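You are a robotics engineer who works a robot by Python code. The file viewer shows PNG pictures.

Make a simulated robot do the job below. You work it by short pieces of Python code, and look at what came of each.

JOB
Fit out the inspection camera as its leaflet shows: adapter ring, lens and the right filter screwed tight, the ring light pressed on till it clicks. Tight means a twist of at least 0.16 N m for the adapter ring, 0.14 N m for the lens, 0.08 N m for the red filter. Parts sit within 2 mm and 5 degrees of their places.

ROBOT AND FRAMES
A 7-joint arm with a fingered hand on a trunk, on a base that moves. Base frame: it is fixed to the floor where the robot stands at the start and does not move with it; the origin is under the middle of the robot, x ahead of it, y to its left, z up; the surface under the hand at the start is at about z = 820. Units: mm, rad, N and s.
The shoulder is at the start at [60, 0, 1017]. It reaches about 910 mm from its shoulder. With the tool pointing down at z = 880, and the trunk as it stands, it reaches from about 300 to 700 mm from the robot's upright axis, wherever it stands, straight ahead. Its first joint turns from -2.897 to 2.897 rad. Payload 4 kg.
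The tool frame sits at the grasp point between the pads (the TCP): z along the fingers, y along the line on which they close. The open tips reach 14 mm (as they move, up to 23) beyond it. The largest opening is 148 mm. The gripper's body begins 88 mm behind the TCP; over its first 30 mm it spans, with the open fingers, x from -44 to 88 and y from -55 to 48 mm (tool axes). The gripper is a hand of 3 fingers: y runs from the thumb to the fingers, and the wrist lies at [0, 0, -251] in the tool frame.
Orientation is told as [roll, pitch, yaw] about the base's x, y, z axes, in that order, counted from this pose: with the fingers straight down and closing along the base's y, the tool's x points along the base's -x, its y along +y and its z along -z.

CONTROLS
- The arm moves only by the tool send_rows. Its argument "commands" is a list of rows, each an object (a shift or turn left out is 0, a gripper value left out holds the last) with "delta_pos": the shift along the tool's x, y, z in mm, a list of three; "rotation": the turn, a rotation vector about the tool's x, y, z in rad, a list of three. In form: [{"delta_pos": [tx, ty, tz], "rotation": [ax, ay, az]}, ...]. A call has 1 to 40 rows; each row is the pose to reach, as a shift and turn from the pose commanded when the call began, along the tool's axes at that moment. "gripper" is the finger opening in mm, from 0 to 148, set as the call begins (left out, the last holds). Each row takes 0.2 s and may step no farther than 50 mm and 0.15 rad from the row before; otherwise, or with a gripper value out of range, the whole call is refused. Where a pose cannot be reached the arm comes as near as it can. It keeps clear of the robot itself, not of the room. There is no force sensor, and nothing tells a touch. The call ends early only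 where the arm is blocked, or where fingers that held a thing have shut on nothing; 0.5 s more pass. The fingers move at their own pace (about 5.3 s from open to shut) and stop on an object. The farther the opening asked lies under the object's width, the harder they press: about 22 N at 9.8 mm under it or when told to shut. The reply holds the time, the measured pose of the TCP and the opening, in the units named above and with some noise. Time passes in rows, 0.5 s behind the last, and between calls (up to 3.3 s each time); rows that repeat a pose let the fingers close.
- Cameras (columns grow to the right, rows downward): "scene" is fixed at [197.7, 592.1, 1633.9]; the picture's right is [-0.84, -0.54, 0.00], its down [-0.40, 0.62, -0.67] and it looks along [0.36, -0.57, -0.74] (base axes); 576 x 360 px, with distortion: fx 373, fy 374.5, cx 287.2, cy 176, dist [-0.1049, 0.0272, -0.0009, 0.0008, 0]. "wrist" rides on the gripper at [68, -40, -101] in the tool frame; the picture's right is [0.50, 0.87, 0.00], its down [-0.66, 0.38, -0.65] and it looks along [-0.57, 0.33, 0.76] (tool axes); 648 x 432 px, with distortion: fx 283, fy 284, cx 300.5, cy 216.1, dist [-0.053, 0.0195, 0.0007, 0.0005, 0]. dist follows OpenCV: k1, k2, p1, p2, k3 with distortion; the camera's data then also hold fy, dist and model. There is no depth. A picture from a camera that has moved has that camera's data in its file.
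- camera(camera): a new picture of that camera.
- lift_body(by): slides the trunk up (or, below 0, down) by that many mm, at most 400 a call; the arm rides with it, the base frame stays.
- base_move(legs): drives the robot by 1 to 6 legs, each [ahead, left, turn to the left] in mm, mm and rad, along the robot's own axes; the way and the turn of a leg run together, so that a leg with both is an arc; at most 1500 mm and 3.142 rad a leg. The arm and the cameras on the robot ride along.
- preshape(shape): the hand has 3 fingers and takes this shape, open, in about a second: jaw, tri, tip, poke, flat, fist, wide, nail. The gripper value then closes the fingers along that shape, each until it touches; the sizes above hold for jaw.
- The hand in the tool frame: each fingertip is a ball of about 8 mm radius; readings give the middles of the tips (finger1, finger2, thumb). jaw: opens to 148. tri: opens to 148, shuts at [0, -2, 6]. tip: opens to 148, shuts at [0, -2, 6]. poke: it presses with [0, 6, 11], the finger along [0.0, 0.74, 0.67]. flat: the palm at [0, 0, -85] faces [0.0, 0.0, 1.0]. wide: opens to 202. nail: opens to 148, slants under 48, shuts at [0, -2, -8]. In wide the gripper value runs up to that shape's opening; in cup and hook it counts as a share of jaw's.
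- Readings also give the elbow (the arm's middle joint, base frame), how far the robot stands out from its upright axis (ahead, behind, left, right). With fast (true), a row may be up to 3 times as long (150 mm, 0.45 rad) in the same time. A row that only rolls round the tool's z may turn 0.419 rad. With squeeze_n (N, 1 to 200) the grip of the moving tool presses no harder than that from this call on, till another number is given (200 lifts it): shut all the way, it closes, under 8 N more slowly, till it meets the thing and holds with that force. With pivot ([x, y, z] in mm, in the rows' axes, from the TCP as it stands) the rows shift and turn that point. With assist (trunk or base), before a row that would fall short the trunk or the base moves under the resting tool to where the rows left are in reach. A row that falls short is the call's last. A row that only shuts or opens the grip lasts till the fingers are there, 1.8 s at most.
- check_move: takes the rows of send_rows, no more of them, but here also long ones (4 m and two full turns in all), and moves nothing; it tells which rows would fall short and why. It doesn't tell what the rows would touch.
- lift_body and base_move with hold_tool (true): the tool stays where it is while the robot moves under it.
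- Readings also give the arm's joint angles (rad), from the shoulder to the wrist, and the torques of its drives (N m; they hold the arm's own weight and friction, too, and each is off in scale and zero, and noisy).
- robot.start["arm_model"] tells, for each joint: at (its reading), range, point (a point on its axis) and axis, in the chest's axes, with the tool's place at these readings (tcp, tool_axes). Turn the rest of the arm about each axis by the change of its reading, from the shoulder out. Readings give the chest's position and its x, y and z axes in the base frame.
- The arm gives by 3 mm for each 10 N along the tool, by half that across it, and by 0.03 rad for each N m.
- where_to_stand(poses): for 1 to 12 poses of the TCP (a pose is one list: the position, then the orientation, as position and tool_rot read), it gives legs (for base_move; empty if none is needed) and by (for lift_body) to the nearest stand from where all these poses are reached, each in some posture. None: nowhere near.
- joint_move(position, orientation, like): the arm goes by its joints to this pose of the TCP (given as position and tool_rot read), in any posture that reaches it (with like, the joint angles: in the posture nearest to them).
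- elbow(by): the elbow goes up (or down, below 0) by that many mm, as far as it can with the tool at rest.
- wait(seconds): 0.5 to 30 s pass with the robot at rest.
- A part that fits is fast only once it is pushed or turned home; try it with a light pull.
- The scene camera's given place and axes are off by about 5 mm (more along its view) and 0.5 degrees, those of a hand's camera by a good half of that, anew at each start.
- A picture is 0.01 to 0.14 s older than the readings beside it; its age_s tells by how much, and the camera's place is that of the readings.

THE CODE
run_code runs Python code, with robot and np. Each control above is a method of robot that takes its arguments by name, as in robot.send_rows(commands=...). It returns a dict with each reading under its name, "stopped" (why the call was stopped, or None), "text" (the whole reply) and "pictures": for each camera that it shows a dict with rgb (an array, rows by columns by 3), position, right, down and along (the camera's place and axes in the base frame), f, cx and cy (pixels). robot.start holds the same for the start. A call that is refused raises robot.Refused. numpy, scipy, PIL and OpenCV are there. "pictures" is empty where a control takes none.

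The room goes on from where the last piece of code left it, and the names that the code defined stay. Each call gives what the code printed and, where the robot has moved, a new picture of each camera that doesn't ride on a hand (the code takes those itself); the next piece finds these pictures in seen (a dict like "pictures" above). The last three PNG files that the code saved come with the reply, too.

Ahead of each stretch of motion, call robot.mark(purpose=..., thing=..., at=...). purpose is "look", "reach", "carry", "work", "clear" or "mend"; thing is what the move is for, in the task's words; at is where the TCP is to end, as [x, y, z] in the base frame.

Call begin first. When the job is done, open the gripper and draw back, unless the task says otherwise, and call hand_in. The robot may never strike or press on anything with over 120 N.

Request:
begin()

```text
The code runs in /workdir/runs/start0.
time: 0.0
position: [390.5, -118.6, 1136.3]
tool_rot: [0.001, 0.002, -0.001]
opening: 147.9
shape: jaw
fingertips: [[71.1, 41.0, 5.5], [-71.1, 41.4, 6.5], [0.1, -82.3, 6.3]]
joint angles: [0.239, -0.03, -0.103, 1.613, -0.003, 1.559, -1.913]
joint torques: [-0.23, -7.85, 0.21, -6.2, -0.04, -0.06, -0.05]
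elbow: [85.2, -11.4, 1354.6]
trunk travel left (down, up): [-452.0, 138.0]
robot x, y, heading: [0.5, 0.1, 0.0]
stands out: [472.0, 285.0, 326.0, 261.0]
chest position: [0.2, 0.7, 1017.5]
chest axes: [[1.0, 0.0, 0.0], [0.0, 1.0, 0.0], [0.0, 0.0, 1.0]]
at 0 s; pictures: scene
```

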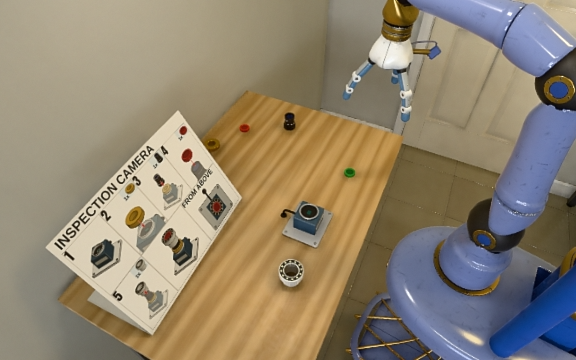

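```python
from PIL import Image
import cv2, json
print({k:(v if k!='pictures' else None) for k,v in robot.start.items()})
s=robot.camera(camera='scene'); w=robot.camera(camera='wrist')
S0=s['pictures']['scene']; W0=w['pictures']['wrist']
print({k:v for k,v in S0.items() if k!='rgb'})
print({k:v for k,v in W0.items() if k!='rgb'})
Image.fromarray(S0['rgb']).resize((1728,1080),Image.LANCZOS).save('s.png')
Image.fromarray(W0['rgb']).resize((1296,864),Image.LANCZOS).save('w.png')
```

```text
{'stopped': None, 'text': 'time: 0.0\nposition: [390.5, -118.6, 1136.3]\ntool_rot: [0.001, 0.002, -0.001]\nopening: 147.9\nshape: jaw\nfingertips: [[71.1, 41.0, 5.5], [-71.1, 41.4, 6.5], [0.1, -82.3, 6.3]]\njoint angles: [0.239, -0.03, -0.103, 1.613, -0.003, 1.559, -1.913]\njoint torques: [-0.23, -7.85, 0.21, -6.2, -0.04, -0.06, -0.05]\nelbow: [85.2, -11.4, 1354.6]\ntrunk travel left (down, up): [-452.0, 138.0]\nrobot x, y, heading: [0.5, 0.1, 0.0]\nstands out: [472.0, 285.0, 326.0, 261.0]\nchest position: [0.2, 0.7, 1017.5]\nchest axes: [[1.0, 0.0, 0.0], [0.0, 1.0, 0.0], [0.0, 0.0, 1.0]]', 'time': 0.0, 'position': [390.5, -118.6, 1136.3], 'tool_rot': [0.001, 0.002, -0.001], 'opening': 147.9, 'shape': 'jaw', 'fingertips': [[71.1, 41.0, 5.5], [-71.1, 41.4, 6.5], [0.1, -82.3, 6.3]], 'joint angles': [0.239, -0.03, -0.103, 1.613, -0.003, 1.559, -1.913], 'joint torques': [-0.23, -7.85, 0.21, -6.2, -0.04, -0.06, -0.05], 'elbow': [85.2, -11.4, 1354.6], 'trunk travel left (down, up)': [-452.0, 138.0], 'robot x, y, heading': [0.5, 0.1, 0.0], 'stands out': [472.0, 285.0, 326.0, 261.0], 'chest position': [0.2, 0.7, 1017.5], 'chest axes': [[1.0, 0.0, 0.0], [0.0, 1.0, 0.0], [0.0, 0.0, 1.0]], 'pictures': None, 'arm_model': {'at': [0.23963, -0.02932, -0.10245, 1.61234, -0.00297, 1.5584, -1.91306], 'range':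 [[-2.86234, 2.86234], [-1.46608, 2.05949], [-2.56563, 2.56563], [0.03491, 2.56563], [-2.86234, 2.86234], [-2.00713, 2.00713], [-3.00197, 3.00197]], 'point': [[60.0, 0.0, -161.7], [60.0, 0.0, 0.2], [57.1, 0.7, 101.1], [84.8, -10.0, 337.7], [182.7, -44.9, 372.9], [389.8, -118.7, 370.2], [389.8, -118.7, 300.2]], 'axis': [[0.0, 0.0, -1.0], [0.2374, 0.9714, 0.0], [-0.0284, 0.0069, 0.9996], [0.3355, 0.942, 0.003], [0.942, -0.3354, -0.0124], [0.3354, 0.9421, 0.0001], [0.0, 0.0001, -1.0]], 'slides': [False, False, False, False, False, False, False], 'tcp': [389.8, -118.7, 119.5], 'tool_axes': [[-1.0, -0.0002, 0.0], [-0.0002, 1.0, 0.0001], [0.0, 0.0001, -1.0]]}}
{'position': array([ 197.7,  592.1, 1633.9]), 'right': array([-0.8422, -0.5392,  0.    ]), 'down': array([-0.3986,  0.6225, -0.6735]), 'along': array([ 0.3631, -0.5672, -0.7392]), 'f': 373.0, 'cx': 287.2, 'cy': 176.0, 'fy': 374.5, 'dist': array([-0.1049,  0.0272, -0.0009,  0.0008,  0.    ]), 'model': 'radial', 'age_s': 0.127}
{'position': array([ 322.6, -156.8, 1238.6]), 'right': array([-5.010e-01,  8.654e-01, -3.000e-04]), 'down': array([0.6541, 0.3788, 0.6547]), 'along': array([ 0.5668,  0.3278, -0.7558]), 'f': 283.0, 'cx': 300.5, 'cy': 216.1, 'fy': 284.0, 'dist': array([-0.053 ,  0.0195,  0.0007,  0.0005,  0.    ]), 'model': 'radial', 'age_s': 0.114}
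at 0 s; pictures: s.png, w.png
```

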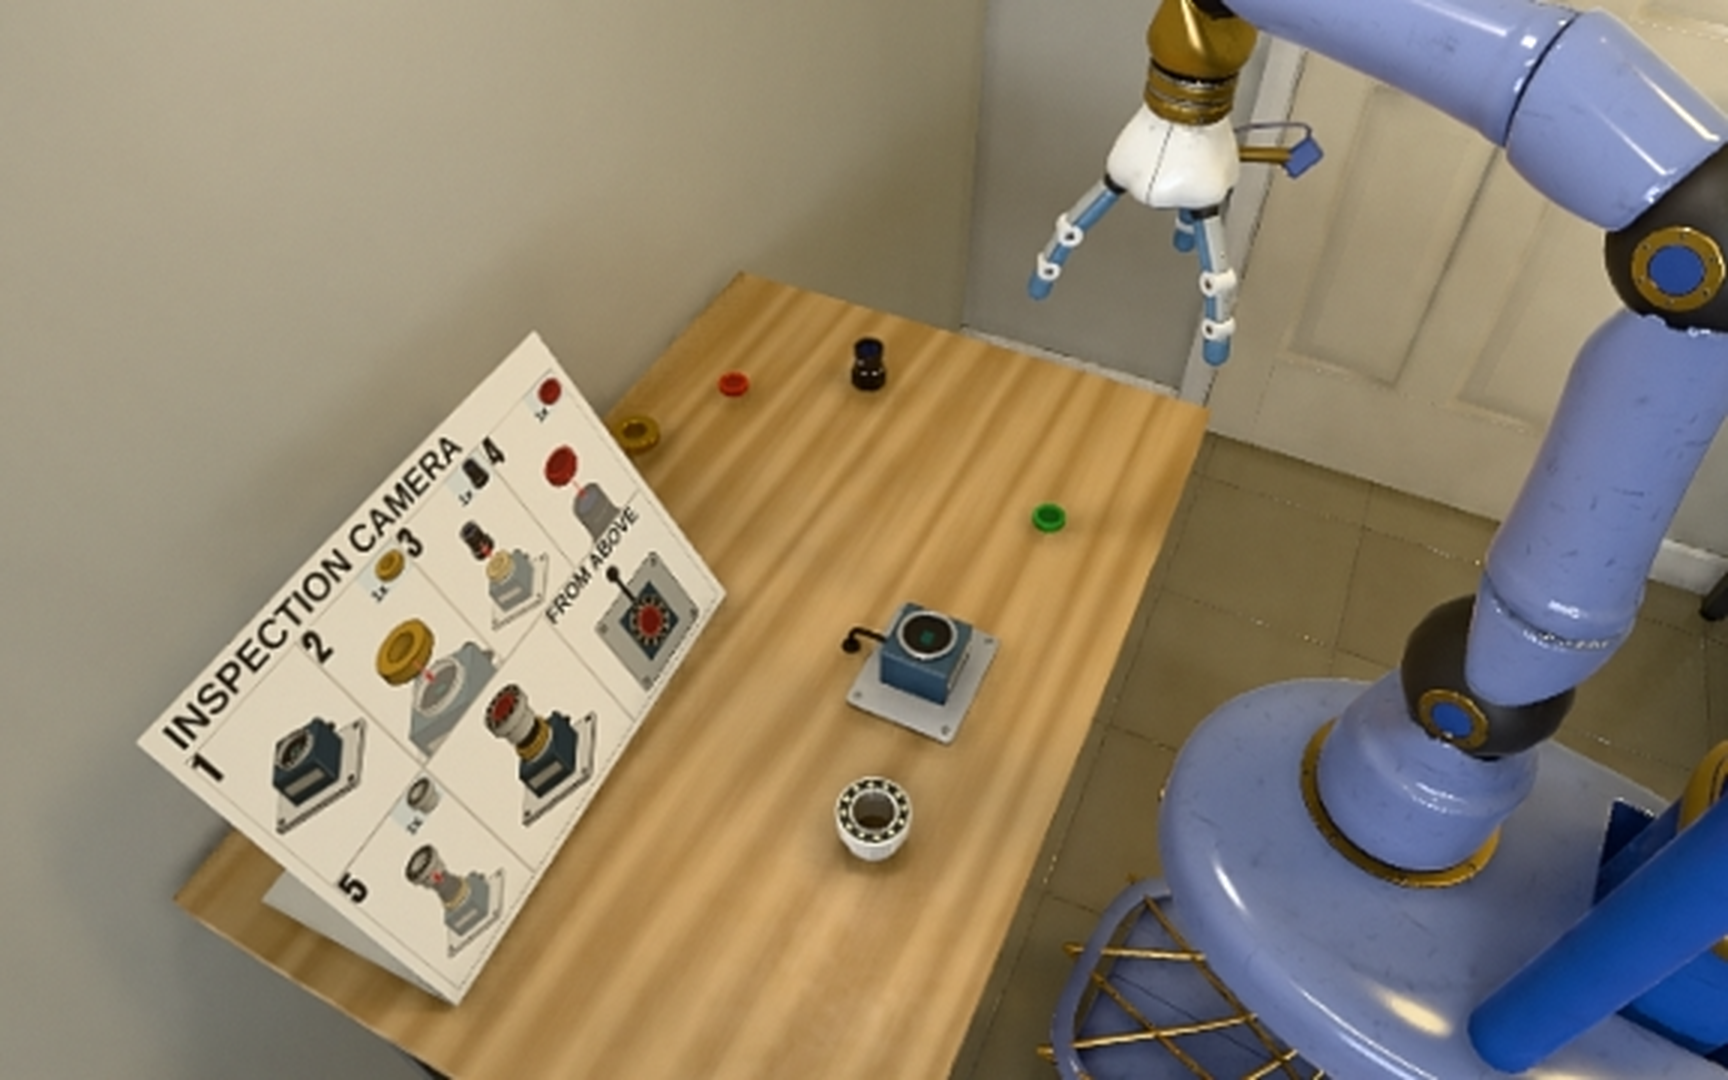

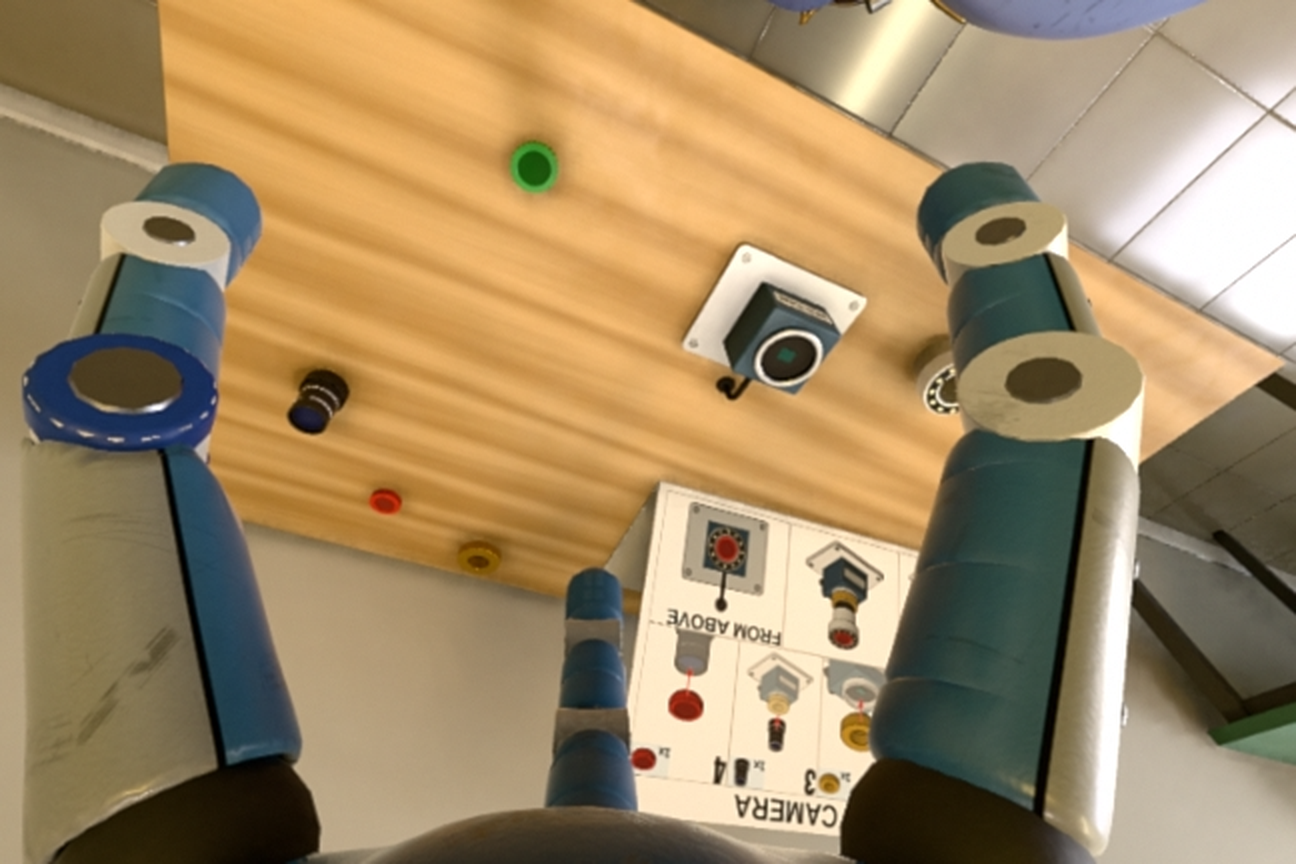

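```python
from scipy.spatial.transform import Rotation as Rot
from scipy.optimize import least_squares
def snap(cam,n=1):
    ps=[robot.camera(camera=cam) for _ in range(n)]
    P=dict(ps[-1]['pictures'][cam])
    P['rgb']=np.mean([p['pictures'][cam]['rgb'].astype(float) for p in ps],0)
    for k in ['position','right','down','along']:
        P[k]=np.mean([p['pictures'][cam][k] for p in ps],0)
    P['rd']={k:v for k,v in ps[-1].items() if k not in('pictures',)}
    if 'position' in ps[-1]:
        P['tcp']=np.mean([p['position'] for p in ps],0); P['rot']=np.mean([p['tool_rot'] for p in ps],0)
    return P
def KK(P): return np.array([[P['f'],0,P['cx']],[0,P['fy'],P['cy']],[0,0,1.]])
def RR(P):
    M=np.array([P['right'],P['down'],P['along']]); u,_,v=np.linalg.svd(M); return u@v
def ray(P,uv):
    x=cv2.undistortPointsIter(np.array(uv,float).reshape(-1,1,2),KK(P),P['dist'],None,None,(3,50,1e-9)).reshape(-1,2)
    d=np.c_[x,np.ones(len(x))]@RR(P); d/=np.linalg.norm(d,axis=1)[:,None]
    return d[0] if np.ndim(uv)==1 else d
def onz(P,uv,z):
    d=ray(P,uv); t=(z-P['position'][2])/d[...,2]
    return P['position']+d*(t[...,None] if np.ndim(t) else t)
def proj(P,X):
    X=np.array(X,float); Y=(X.reshape(-1,3)-P['position'])@RR(P).T
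    uv=cv2.projectPoints(Y,np.zeros(3),np.zeros(3),KK(P),P['dist'])[0].reshape(-1,2)
    return uv[0] if X.ndim==1 else uv
def tri(obs):
    A=np.zeros((3,3));b=np.zeros(3)
    for P,uv in obs:
        d=ray(P,uv);M=np.eye(3)-np.outer(d,d);A+=M;b+=M@P['position']
    X=np.linalg.solve(A,b)
    return X,[np.round(proj(P,X)-uv,1) for P,uv in obs]
def crop(P,c,h,k,name=None,gam=1):
    # centre c (px), half-size h, zoom k
    if np.isscalar(h): h=(h,h)
    M=np.array([[k,0,-k*(c[0]-h[0])],[0,k,-k*(c[1]-h[1])]],float)
    im=cv2.warpAffine(np.float32(P['rgb']),M,(int(2*h[0]*k),int(2*h[1]*k)),flags=cv2.INTER_CUBIC)
    im=(255*(np.clip(im,0,255)/255)**gam).astype(np.uint8)
    if name: Image.fromarray(im).save(name)
    return im
S0=snap('scene',8); W0=snap('wrist',8)
print(W0['rd'])
src=np.float32([[138,743],[533,331],[727,594],[458,1003]])/3-1/3
H=cv2.getPerspectiveTransform(src,np.float32([[0,0],[1400,0],[1400,1000],[0,1000]]))
im=cv2.warpPerspective(np.float32(S0['rgb']),H,(1400,1000),flags=cv2.INTER_CUBIC)
Image.fromarray(np.clip(im,0,255).astype(np.uint8)).save('leaf.png')
Image.fromarray(crop(W0,(390,330),(85,95),6)[::-1,::-1]).save('leaf2.png')
for n,a,b in [('green',(1048,515),(534,167)),('red',(734,381),(385,502)),('adapter',(637,430),(479,558)),('lens top',(869,348),(308,416)),('mount',(927,634),(789,357))]:
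    print(n,tri([(S0,np.array(a)/3-1/3),(W0,np.array(b)/2-.25)]))
for a,b in [((999,638),(744,242)),((949,743),(868,299)),((846,702),(0,0))]:
    print(onz(S0,np.array(a)/3-1/3,824),onz(W0,np.array(b)/2-.25,824))
print(onz(S0,np.array((874,810))/3,855))
print([onz(S0,np.array(a)/3,820) for a in [(727,594),(458,1003),(265,903),(740,272),(1208,408),(175,900)]])
```

```text
{'stopped': None, 'text': 'taken', 'taken': ''}
green (array([ 447.01727401, -139.91544172,  828.30883836]), [array([0.6, 0.4]), array([-0.7,  1.5])])
red (array([ 830.35951124, -132.49130023,  831.18999086]), [array([0. , 0.1]), array([-0.1,  0.2])])
adapter (array([864.8362132 ,  -9.49999191, 836.09222985]), [array([0.1, 0.2]), array([-0.2,  0.3])])
lens top (array([ 711.38345576, -223.3872648 ,  867.16632475]), [array([0. , 0.1]), array([-0.1,  0.1])])
mount (array([457.05429236,  84.38725771, 879.13010205]), [array([0.5, 0.4]), array([-0.5,  0.8])])
[420.57530196  15.88213907 824.        ] [414.95916436  20.95046374 824.        ]
[404.38042743 135.07878963 824.        ] [400.57689856 138.70395841 824.        ]
[499.40407743 147.35545192 824.        ] [ 518.62530993 -457.85735208  824.        ]
[414.36708841 235.9995322  855.        ]
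[array([658.73607181, 105.61372339, 820.        ]), array([593.74722428, 518.47594313, 820.        ]), array([776.74501384, 550.37181728, 820.        ]), array([ 958.54130373, -313.86950635,  820.        ]), array([ 371.96787611, -388.36804604,  820.        ]), array([839.61416051, 591.10217615, 820.        ])]
at 0 s; pictures: leaf.png, leaf2.png
```

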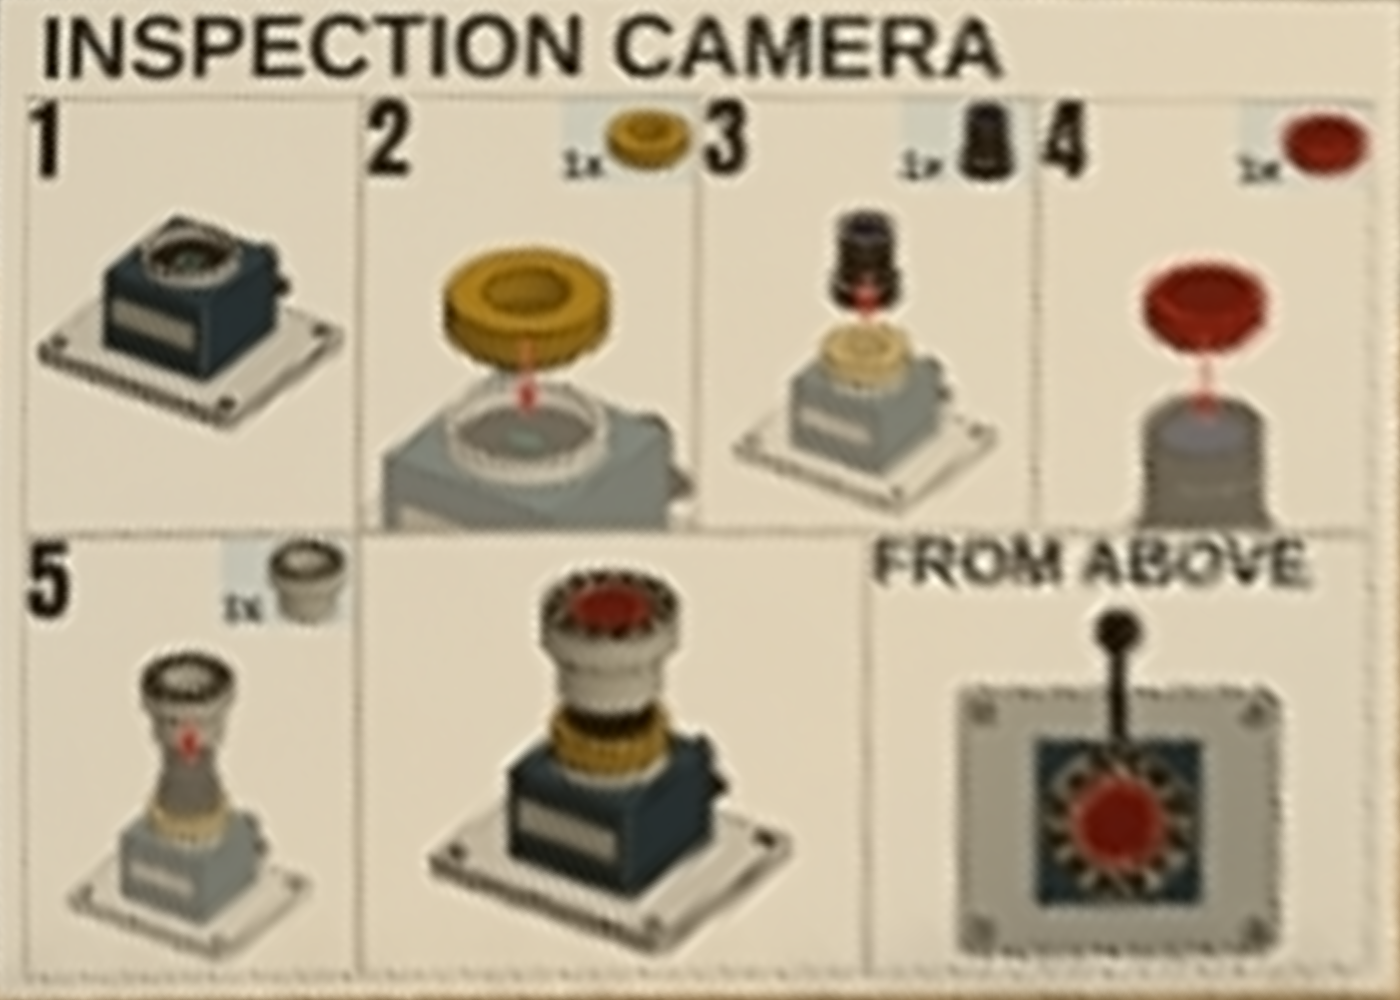

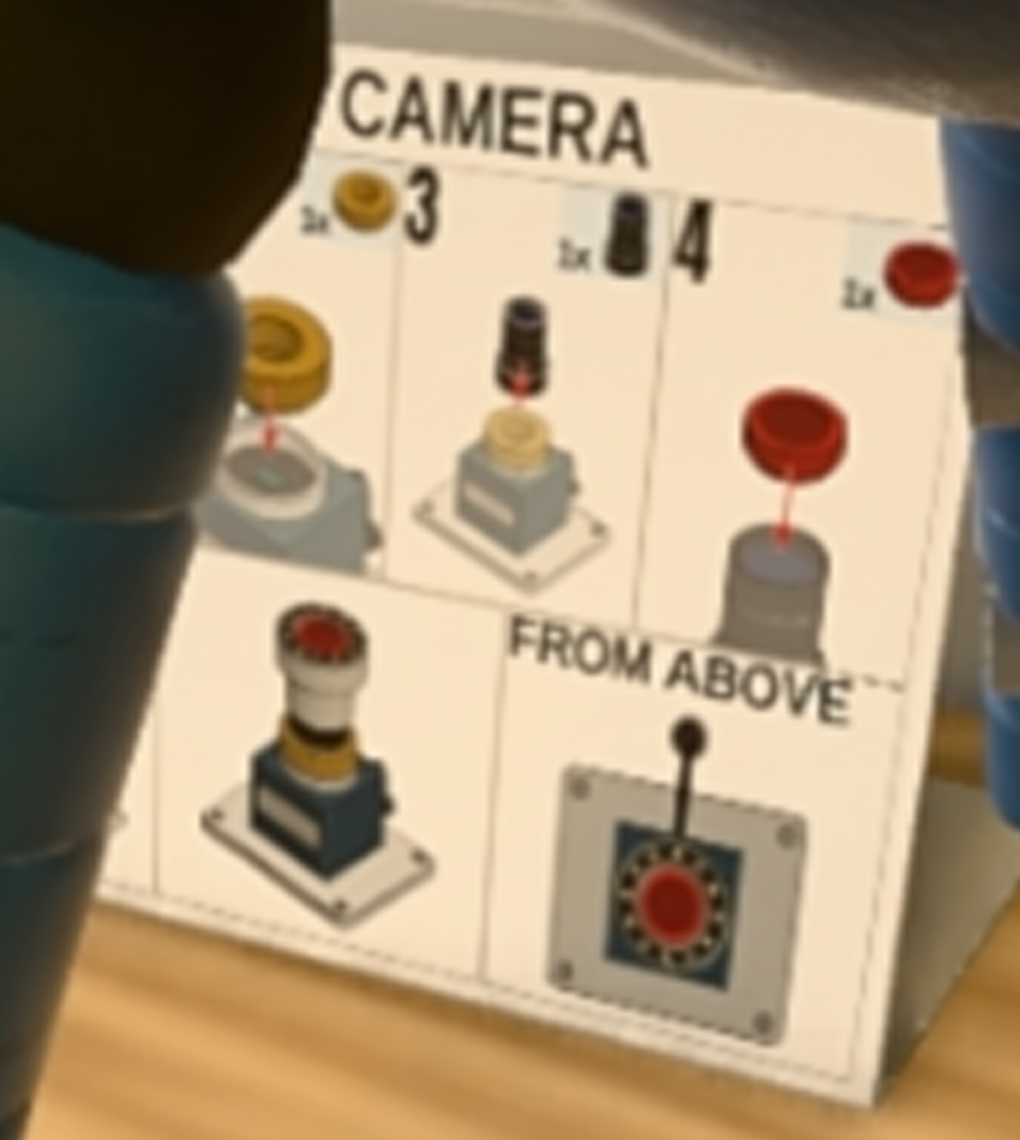

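```python
print([onz(S0,np.array(a)/3-1/3,820).round() for a in [(1208,408),(1100,720),(952,1070)]])
print([onz(W0,np.array(a)/2-.25,820).round() for a in [(632,0),(890,135),(1280,360),(160,0),(168,160)]])
for z in [700,750,780,800,820,850]:
    print(z,[onz(S0,np.array(a)/3-1/3,z).round() for a in [(1400,795),(1165,800),(1200,720),(1300,680),(1200,940),(1300,1040)]],[onz(W0,np.array(a)/2-.25,z).round() for a in [(935,0),(1000,33),(1080,38),(1200,0)]])
for z in [0,100,200,300]:
    print(z,[onz(S0,np.array(a)/3-1/3,z).round() for a in [(1040,1052),(1065,950),(1135,880)]],[onz(W0,np.array(a)/2-.25,z).round() for a in [(803,22)]])
for p in [[865,-10,840],[830,-132,835],[711,-223,860],[457,84,900],[414,236,860]]:
    print(p,robot.where_to_stand(poses=[p+[0,0,0]])['text'])
print(robot.where_to_stand(poses=[p+[0,0,0] for p in [[865,-10,840],[830,-132,835],[711,-223,860],[457,84,900],[457,84,1000],[414,236,860]]])['text'])
ims=[crop(S0,np.array(a)/3,22,8) for a in [(637,432),(734,383),(869,365),(874,818)]]
ims2=[crop(W0,np.array(a)/2,22,8) for a in [(479,558),(385,502),(318,400),(534,167)]]
Image.fromarray(np.vstack([np.hstack(ims),np.hstack(ims2)])).save('c.png')
Image.fromarray(np.hstack([crop(S0,(308,222),35,10),crop(W0,(388,162),50,7)])).save('c2.png')
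```

```text
[array([ 374., -389.,  820.]), array([307.,  44., 820.]), array([272., 362., 820.])]
[array([ 332., -131.,  820.]), array([305.,  61., 820.]), array([252., 513., 820.]), array([ 472., -378.,  820.]), array([ 570., -368.,  820.])]
700 [array([  42., -113.,  700.]), array([234.,  11., 700.]), array([239., -90., 700.]), array([ 168., -190.,  700.]), array([154., 121., 700.]), array([ 50., 158., 700.])] [array([215.,  79., 700.]), array([202., 141., 700.]), array([172., 199., 700.]), array([113., 255., 700.])]
750 [array([ 50., -75., 750.]), array([232.,  42., 750.]), array([236., -53., 750.]), array([ 170., -148.,  750.]), array([157., 146., 750.]), array([ 58., 181., 750.])] [array([225.,  57., 750.]), array([213., 113., 750.]), array([186., 166., 750.]), array([132., 217., 750.])]
780 [array([ 55., -52., 780.]), array([231.,  61., 780.]), array([235., -32., 780.]), array([ 171., -123.,  780.]), array([158., 161., 780.]), array([ 63., 195., 780.])] [array([231.,  44., 780.]), array([220.,  97., 780.]), array([194., 147., 780.]), array([144., 194., 780.])]
800 [array([ 59., -37., 800.]), array([230.,  73., 800.]), array([234., -17., 800.]), array([ 171., -106.,  800.]), array([159., 171., 800.]), array([ 66., 204., 800.])] [array([235.,  35., 800.]), array([225.,  86., 800.]), array([200., 133., 800.]), array([152., 179., 800.])]
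820 [array([ 62., -22., 820.]), array([229.,  86., 820.]), array([233.,  -2., 820.]), array([172., -90., 820.]), array([160., 181., 820.]), array([ 69., 214., 820.])] [array([239.,  26., 820.]), array([229.,  75., 820.]), array([205., 120., 820.]), array([160., 164., 820.])]
850 [array([ 67.,   1., 850.]), array([228., 104., 850.]), array([232.,  20., 850.]), array([173., -64., 850.]), array([161., 197., 850.]), array([ 74., 228., 850.])] [array([245.,  13., 850.]), array([236.,  58., 850.]), array([214., 100., 850.]), array([171., 141., 850.])]
0 [array([253.,  42.,   0.]), array([ 289., -111.,    0.]), array([ 246., -270.,    0.])] [array([220., 204.,   0.])]
100 [array([249.,  76., 100.]), array([284., -68., 100.]), array([ 243., -217.,  100.])] [array([228., 175., 100.])]
200 [array([246., 109., 200.]), array([278., -25., 200.]), array([ 240., -164.,  200.])] [array([236., 146., 200.])]
300 [array([243., 143., 300.]), array([272.,  18., 300.]), array([ 237., -111.,  300.])] [array([245., 117., 300.])]
[865, -10, 840] legs: [[300.0, 0.0, 0.0]]
by: -200.0
[830, -132, 835] legs: [[225.0, -75.0, 0.0], [0.0, 0.0, 0.262]]
by: 100.0
[711, -223, 860] legs: [[150.0, -75.0, 0.0]]
by: 100.0
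[457, 84, 900] legs: []
by: 0.0
[414, 236, 860] legs: []
by: 0.0
legs: [[300.0, 0.0, 0.0]]
by: -200.0
at 0 s; pictures: scene, c.png, c2.png
```

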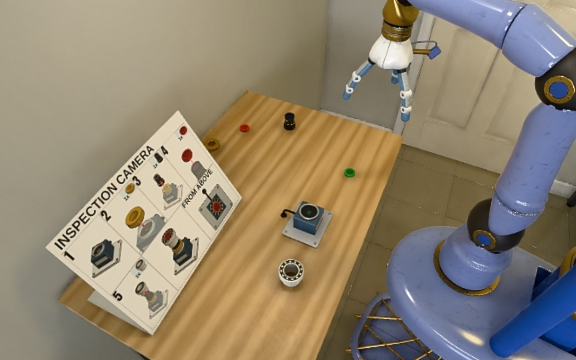

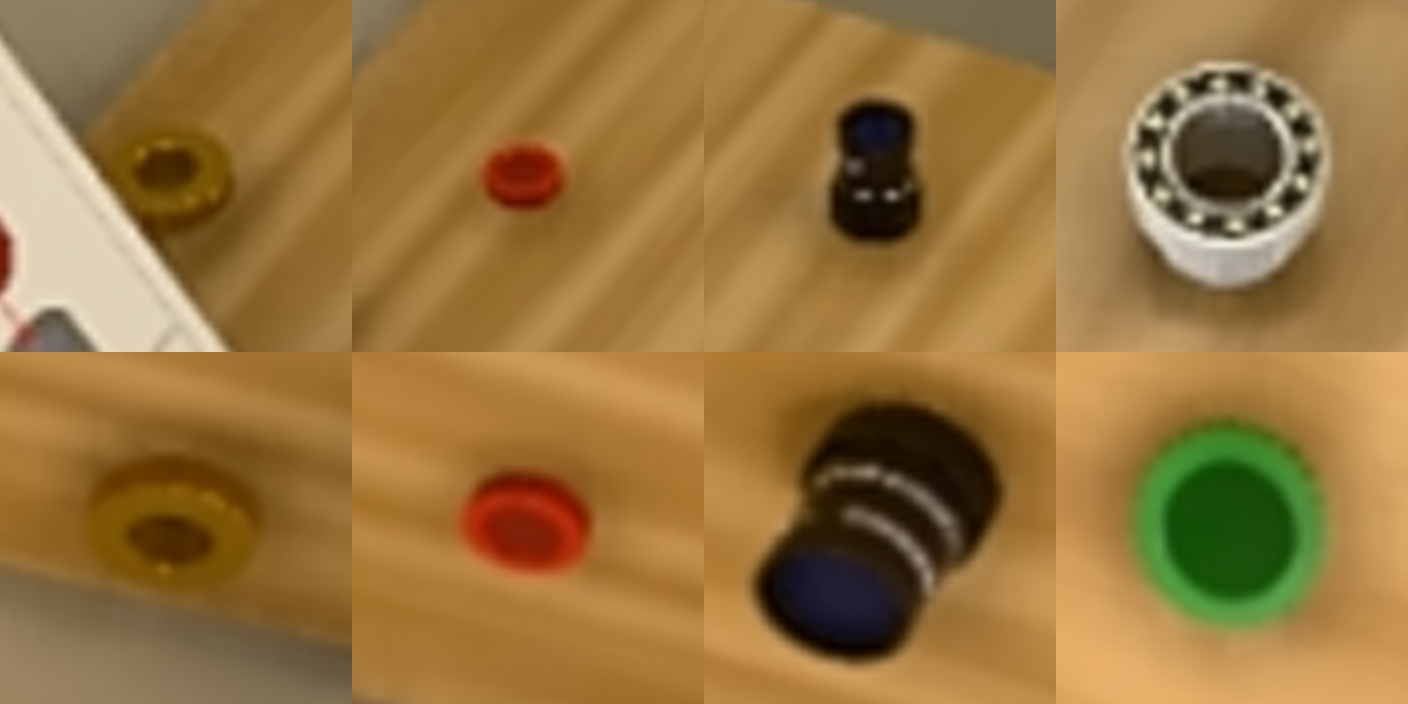

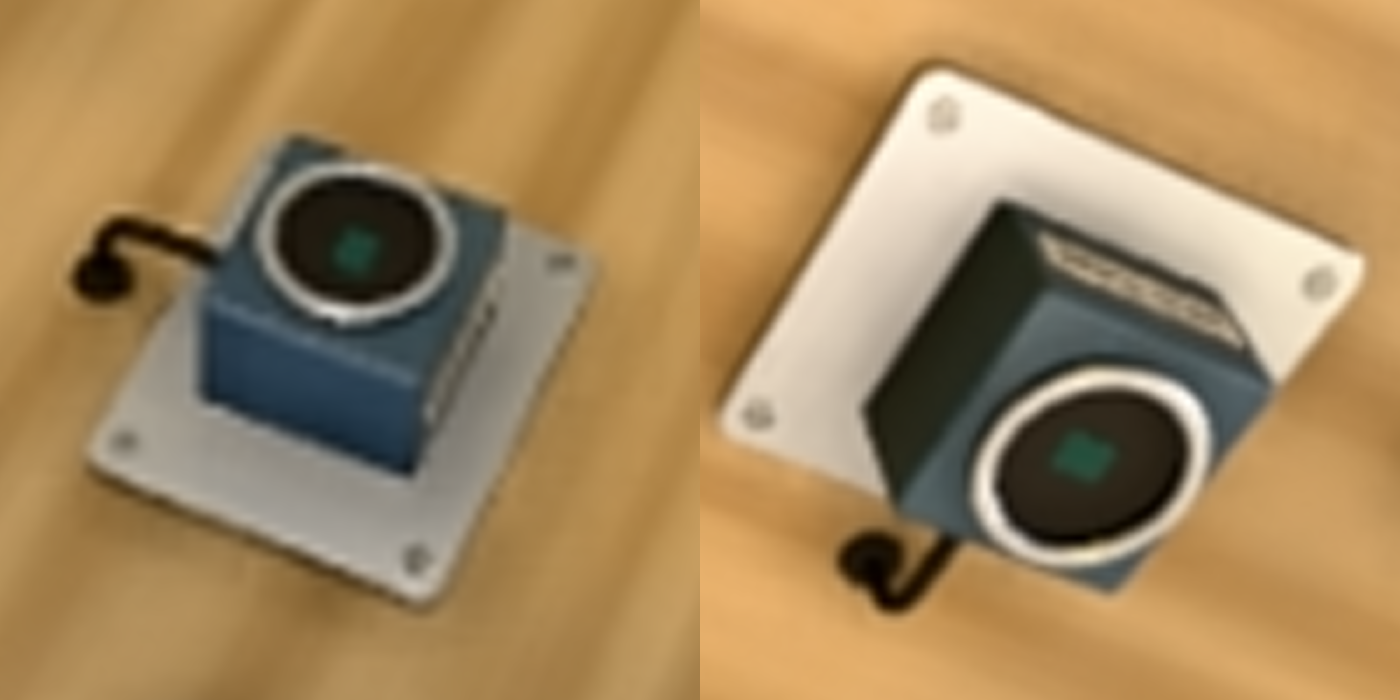

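```python
for z in [0,80,120]:
    print(z,[onz(S0,np.array(a)/3-1/3,z).round() for a in [(962,326),(1180,392),(1210,432),(1480,510),(1660,577)]],[onz(W0,np.array(a)/2-.25,z).round() for a in [(0,85),(165,148),(0,115),(165,170)]])
crop(S0,(456,270),(120,90),6,'c.png',0.8)
crop(W0,(490,30),(130,40),5,'c2.png',0.8)
crop(S0,(110,320),(70,40),8,'c3.png',0.7)
```

```text
0 [array([ 1152., -1336.,     0.]), array([  624., -1395.,     0.]), array([  519., -1306.,     0.]), array([  -47., -1394.,     0.]), array([ -409., -1409.,     0.])] [array([ 1066., -1075.,     0.]), array([1032., -790.,    0.]), array([ 1128., -1082.,     0.]), array([1079., -787.,    0.])]
80 [array([ 1105., -1242.,    80.]), array([  603., -1297.,    80.]), array([  503., -1213.,    80.]), array([  -35., -1297.,    80.]), array([ -379., -1311.,    80.])] [array([ 1018., -1015.,    80.]), array([ 986., -749.,   80.]), array([ 1076., -1022.,    80.]), array([1031., -746.,   80.])]
120 [array([ 1082., -1194.,   120.]), array([  592., -1249.,   120.]), array([  495., -1167.,   120.]), array([  -29., -1248.,   120.]), array([ -365., -1262.,   120.])] [array([ 994., -986.,  120.]), array([ 963., -728.,  120.]), array([1050., -992.,  120.]), array([1006., -726.,  120.])]
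at 0 s; pictures: c.png, c2.png, c3.png
```

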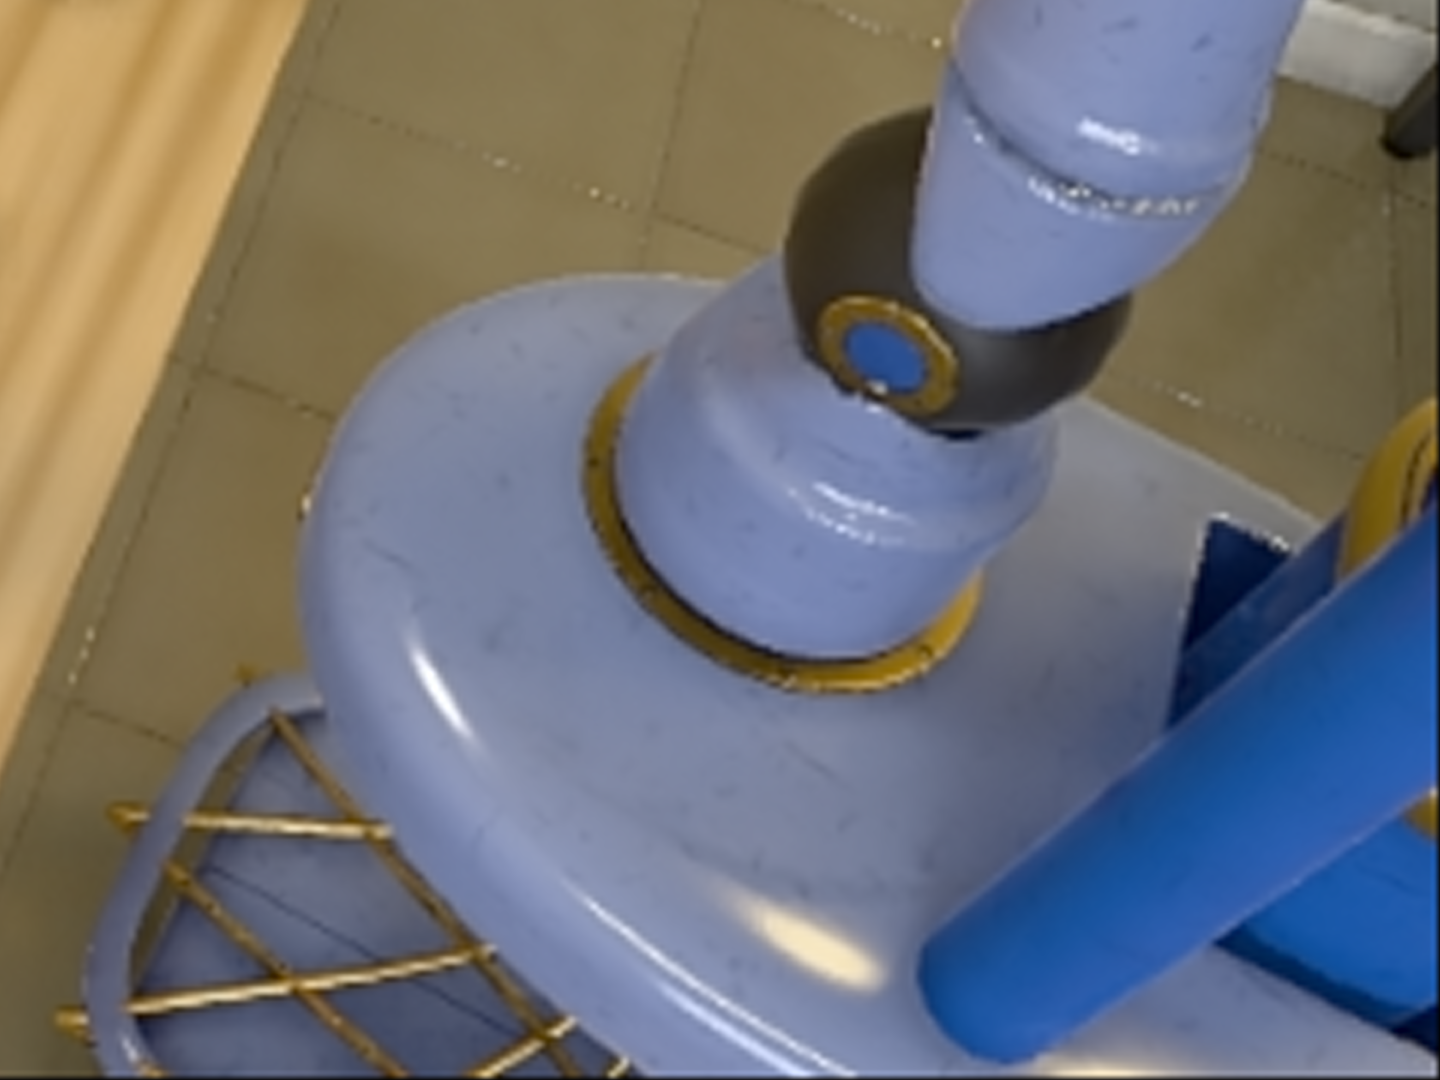

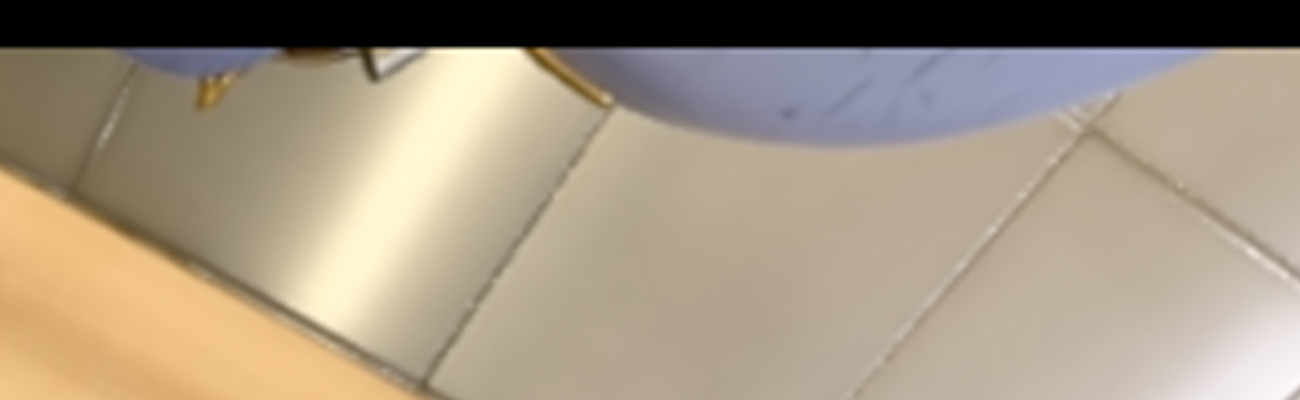

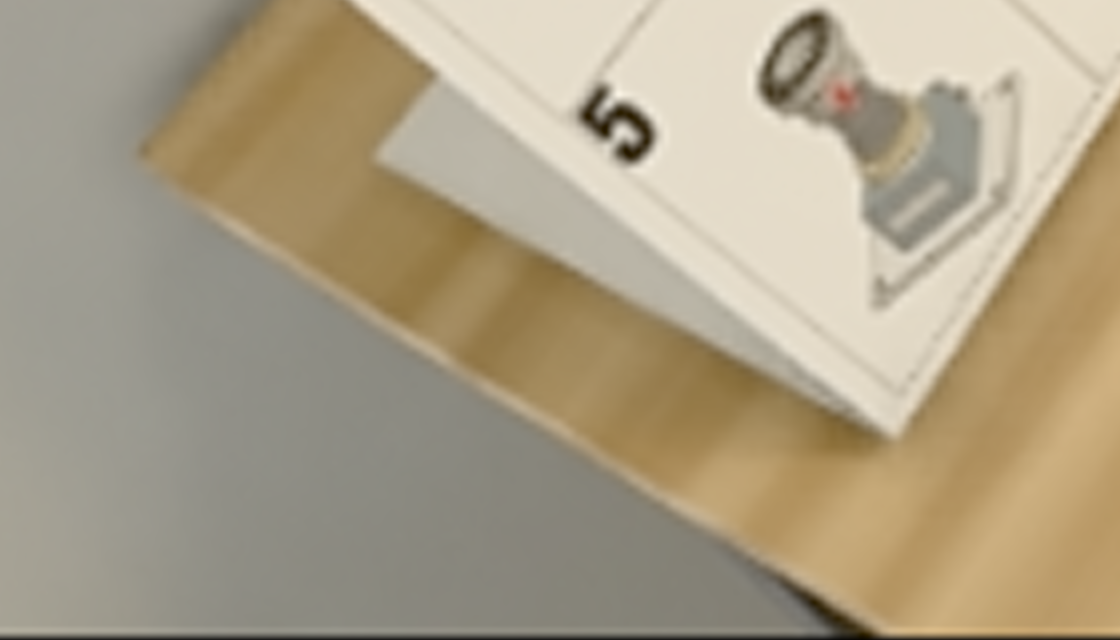

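```python
for i in range(4):
    p=robot.camera(camera='wrist')['pictures']['wrist']; print(p['position'],p['along'],p['right'])
robot.mark(purpose='reach',thing='adapter ring',at=[865,-10,838])
r=robot.lift_body(by=138,hold_tool=True)
print(r['text'])
S1=snap('scene',4)
crop(S1,(456,240),(120,120),5,'c.png',0.8)
```

```text
[ 322.6 -156.8 1238.6] [ 0.5668  0.3278 -0.7558] [-5.010e-01  8.654e-01 -3.000e-04]
[ 322.6 -156.8 1238.6] [ 0.5668  0.3278 -0.7558] [-5.010e-01  8.654e-01 -3.000e-04]
[ 322.6 -156.8 1238.6] [ 0.5668  0.3278 -0.7558] [-5.010e-01  8.654e-01 -3.000e-04]
[ 322.6 -156.8 1238.6] [ 0.5668  0.3278 -0.7558] [-5.010e-01  8.654e-01 -3.000e-04]
time: 2.6
position: [389.7, -119.3, 1134.9]
tool_rot: [0.001, 0.002, -0.001]
opening: 147.9
shape: jaw
fingertips: [[71.1, 41.0, 5.5], [-71.1, 41.4, 6.5], [0.1, -82.3, 6.3]]
joint angles: [0.262, 0.019, -0.084, 1.993, 0.002, 1.131, -1.918]
joint torques: [-0.41, -8.89, 0.17, -6.29, -0.09, 0.03, -0.02]
elbow: [102.6, -14.2, 1490.0]
trunk travel left (down, up): [-590.0, 0.0]
robot x, y, heading: [0.5, 0.1, 0.0]
stands out: [473.0, 285.0, 326.0, 261.0]
chest position: [-0.3, 0.5, 1155.3]
chest axes: [[1.0, 0.0, -0.0001], [0.0, 1.0, 0.0], [0.0001, 0.0, 1.0]]
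at 3 s; pictures: scene, c.png
```

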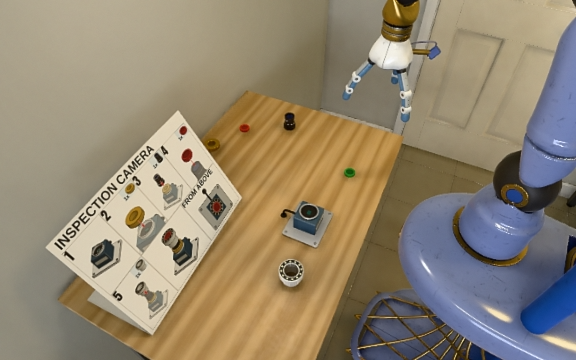

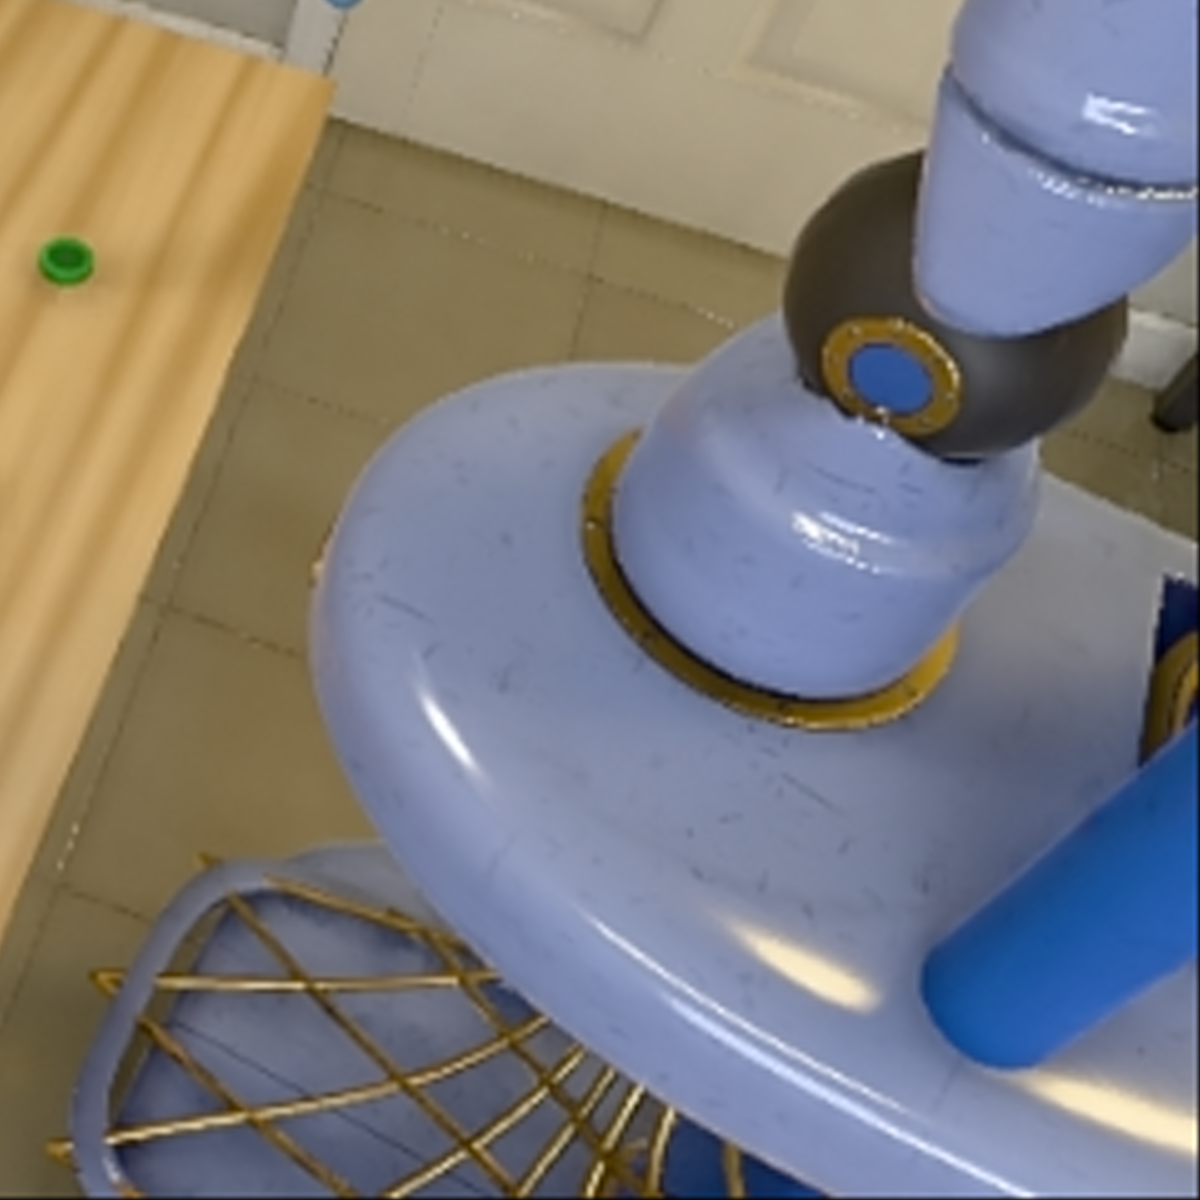

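```python
def c2p(c): return np.array(c)/5+np.array([336,120])
for z in [200,260,300]:
    print(z,[onz(S1,c2p(a),z)[:2].round() for a in [(205,858),(95,975),(52,1147),(250,857),(190,885),(130,970),(85,1050),(72,1130),(85,1195),(340,843),(390,843),(400,915)]])
for z in [400,500,600,700]:
    print(z,[onz(S1,c2p(a),z)[:2].round() for a in [(680,1130),(665,1195)]])
for z in [0,100,200,300,400]:
    print(z,[onz(S0,np.array(a)/8+np.array([40,280]),z)[:2].round() for a in [(770,565),(830,632),(880,632)]])
R0=np.diag([-1.,1,-1])
def Rof(rpy): return Rot.from_euler('xyz',rpy).as_matrix()@R0
def rpyof(R): return Rot.from_matrix(R@R0.T).as_euler('xyz')
st=robot.start
Rt=Rof(st['tool_rot'])
camp=Rt.T@(W0['position']-np.array(st['position'])); camR=RR(W0)@Rt
print(camp,camR)
W1=snap('wrist',4)
Rt=Rof(r['tool_rot']); print(Rt.T@(W1['position']-np.array(r['position'])),RR(W1)@Rt)
def vcam(p,rpy):
    R=Rof(rpy);P={k:W0[k] for k in ['f','fy','cx','cy','dist']}
    P['position']=np.array(p)+R@camp; M=camR@R.T
    P['right'],P['down'],P['along']=M; return P
pts=[[240,0,940],[240,0,880],[240,0,820],[120,0,820]]
for p,o in [([620,-60,930],[0,0,-2.9]),([620,-60,930],[0,0,1.25]),([600,-60,930],[0,0.5,1.25]),([600,-60,930],[0,0.7,1.1]),([550,-100,930],[0,0.6,1.1])]:
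    print(p,o,proj(vcam(p,o),pts).round().tolist(),vcam(p,o)['position'].round())
Image.fromarray(W1['rgb'].astype(np.uint8)).resize((1296,864),Image.LANCZOS).save('w.png')
```

```text
200 [array([ 246., -168.]), array([279., -30.]), array([247., 106.]), array([ 215., -188.]), array([ 247., -139.]), array([258., -49.]), array([259.,  27.]), array([240.,  87.]), array([211., 124.]), array([ 155., -239.]), array([ 119., -261.]), array([  90., -205.])]
260 [array([ 244., -136.]), array([276.,  -4.]), array([245., 126.]), array([ 214., -155.]), array([ 245., -109.]), array([255., -22.]), array([257.,  51.]), array([239., 108.]), array([210., 144.]), array([ 157., -204.]), array([ 123., -225.]), array([  94., -172.])]
300 [array([ 243., -115.]), array([274.,  13.]), array([244., 140.]), array([ 213., -134.]), array([243., -88.]), array([253.,  -4.]), array([255.,  67.]), array([237., 122.]), array([210., 157.]), array([ 158., -181.]), array([ 125., -202.]), array([  97., -150.])]
400 [array([-109.,  -49.]), array([-112.,   -3.])]
500 [array([-84.,   3.]), array([-87.,  45.])]
600 [array([-59.,  55.]), array([-62.,  94.])]
700 [array([-34., 107.]), array([-37., 142.])]
0 [array([1001.,  536.]), array([949., 542.]), array([927., 526.])]
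100 [array([952., 539.]), array([903., 545.]), array([882., 530.])]
200 [array([903., 542.]), array([857., 548.]), array([838., 534.])]
300 [array([854., 546.]), array([811., 551.]), array([793., 538.])]
400 [array([805., 549.]), array([765., 554.]), array([748., 542.])]
[  68.0662302   -38.1656977  -102.20228875] [[ 0.50183809  0.86495887  0.00216358]
 [-0.65237247  0.38013825 -0.65567147]
 [-0.56795131  0.32762946  0.75504321]]
[  67.56653145  -37.4653974  -102.00258735] [[ 0.50054782  0.86570727  0.00167236]
 [-0.65350295  0.37911787 -0.65513627]
 [-0.56779025  0.32683414  0.75550889]]
[620, -60, 930] [0, 0, -2.9] [[-7.0, 390.0], [37.0, 331.0], [69.0, 288.0], [47.0, 320.0]] [ 677.   -7. 1032.]
[620, -60, 930] [0, 0, 1.25] [[801.0, 359.0], [690.0, 284.0], [628.0, 237.0], [721.0, 253.0]] [ 635. -137. 1032.]
[600, -60, 930] [0, 0.5, 1.25] [[711.0, 316.0], [611.0, 279.0], [550.0, 257.0], [611.0, 260.0]] [ 633.  -82. 1052.]
[600, -60, 930] [0, 0.7, 1.1] [[701.0, 244.0], [603.0, 234.0], [541.0, 227.0], [596.0, 220.0]] [ 640.  -65. 1052.]
[550, -100, 930] [0, 0.6, 1.1] [[674.0, 302.0], [580.0, 274.0], [521.0, 256.0], [585.0, 246.0]] [ 585. -116. 1053.]
at 3 s; pictures: w.png
```

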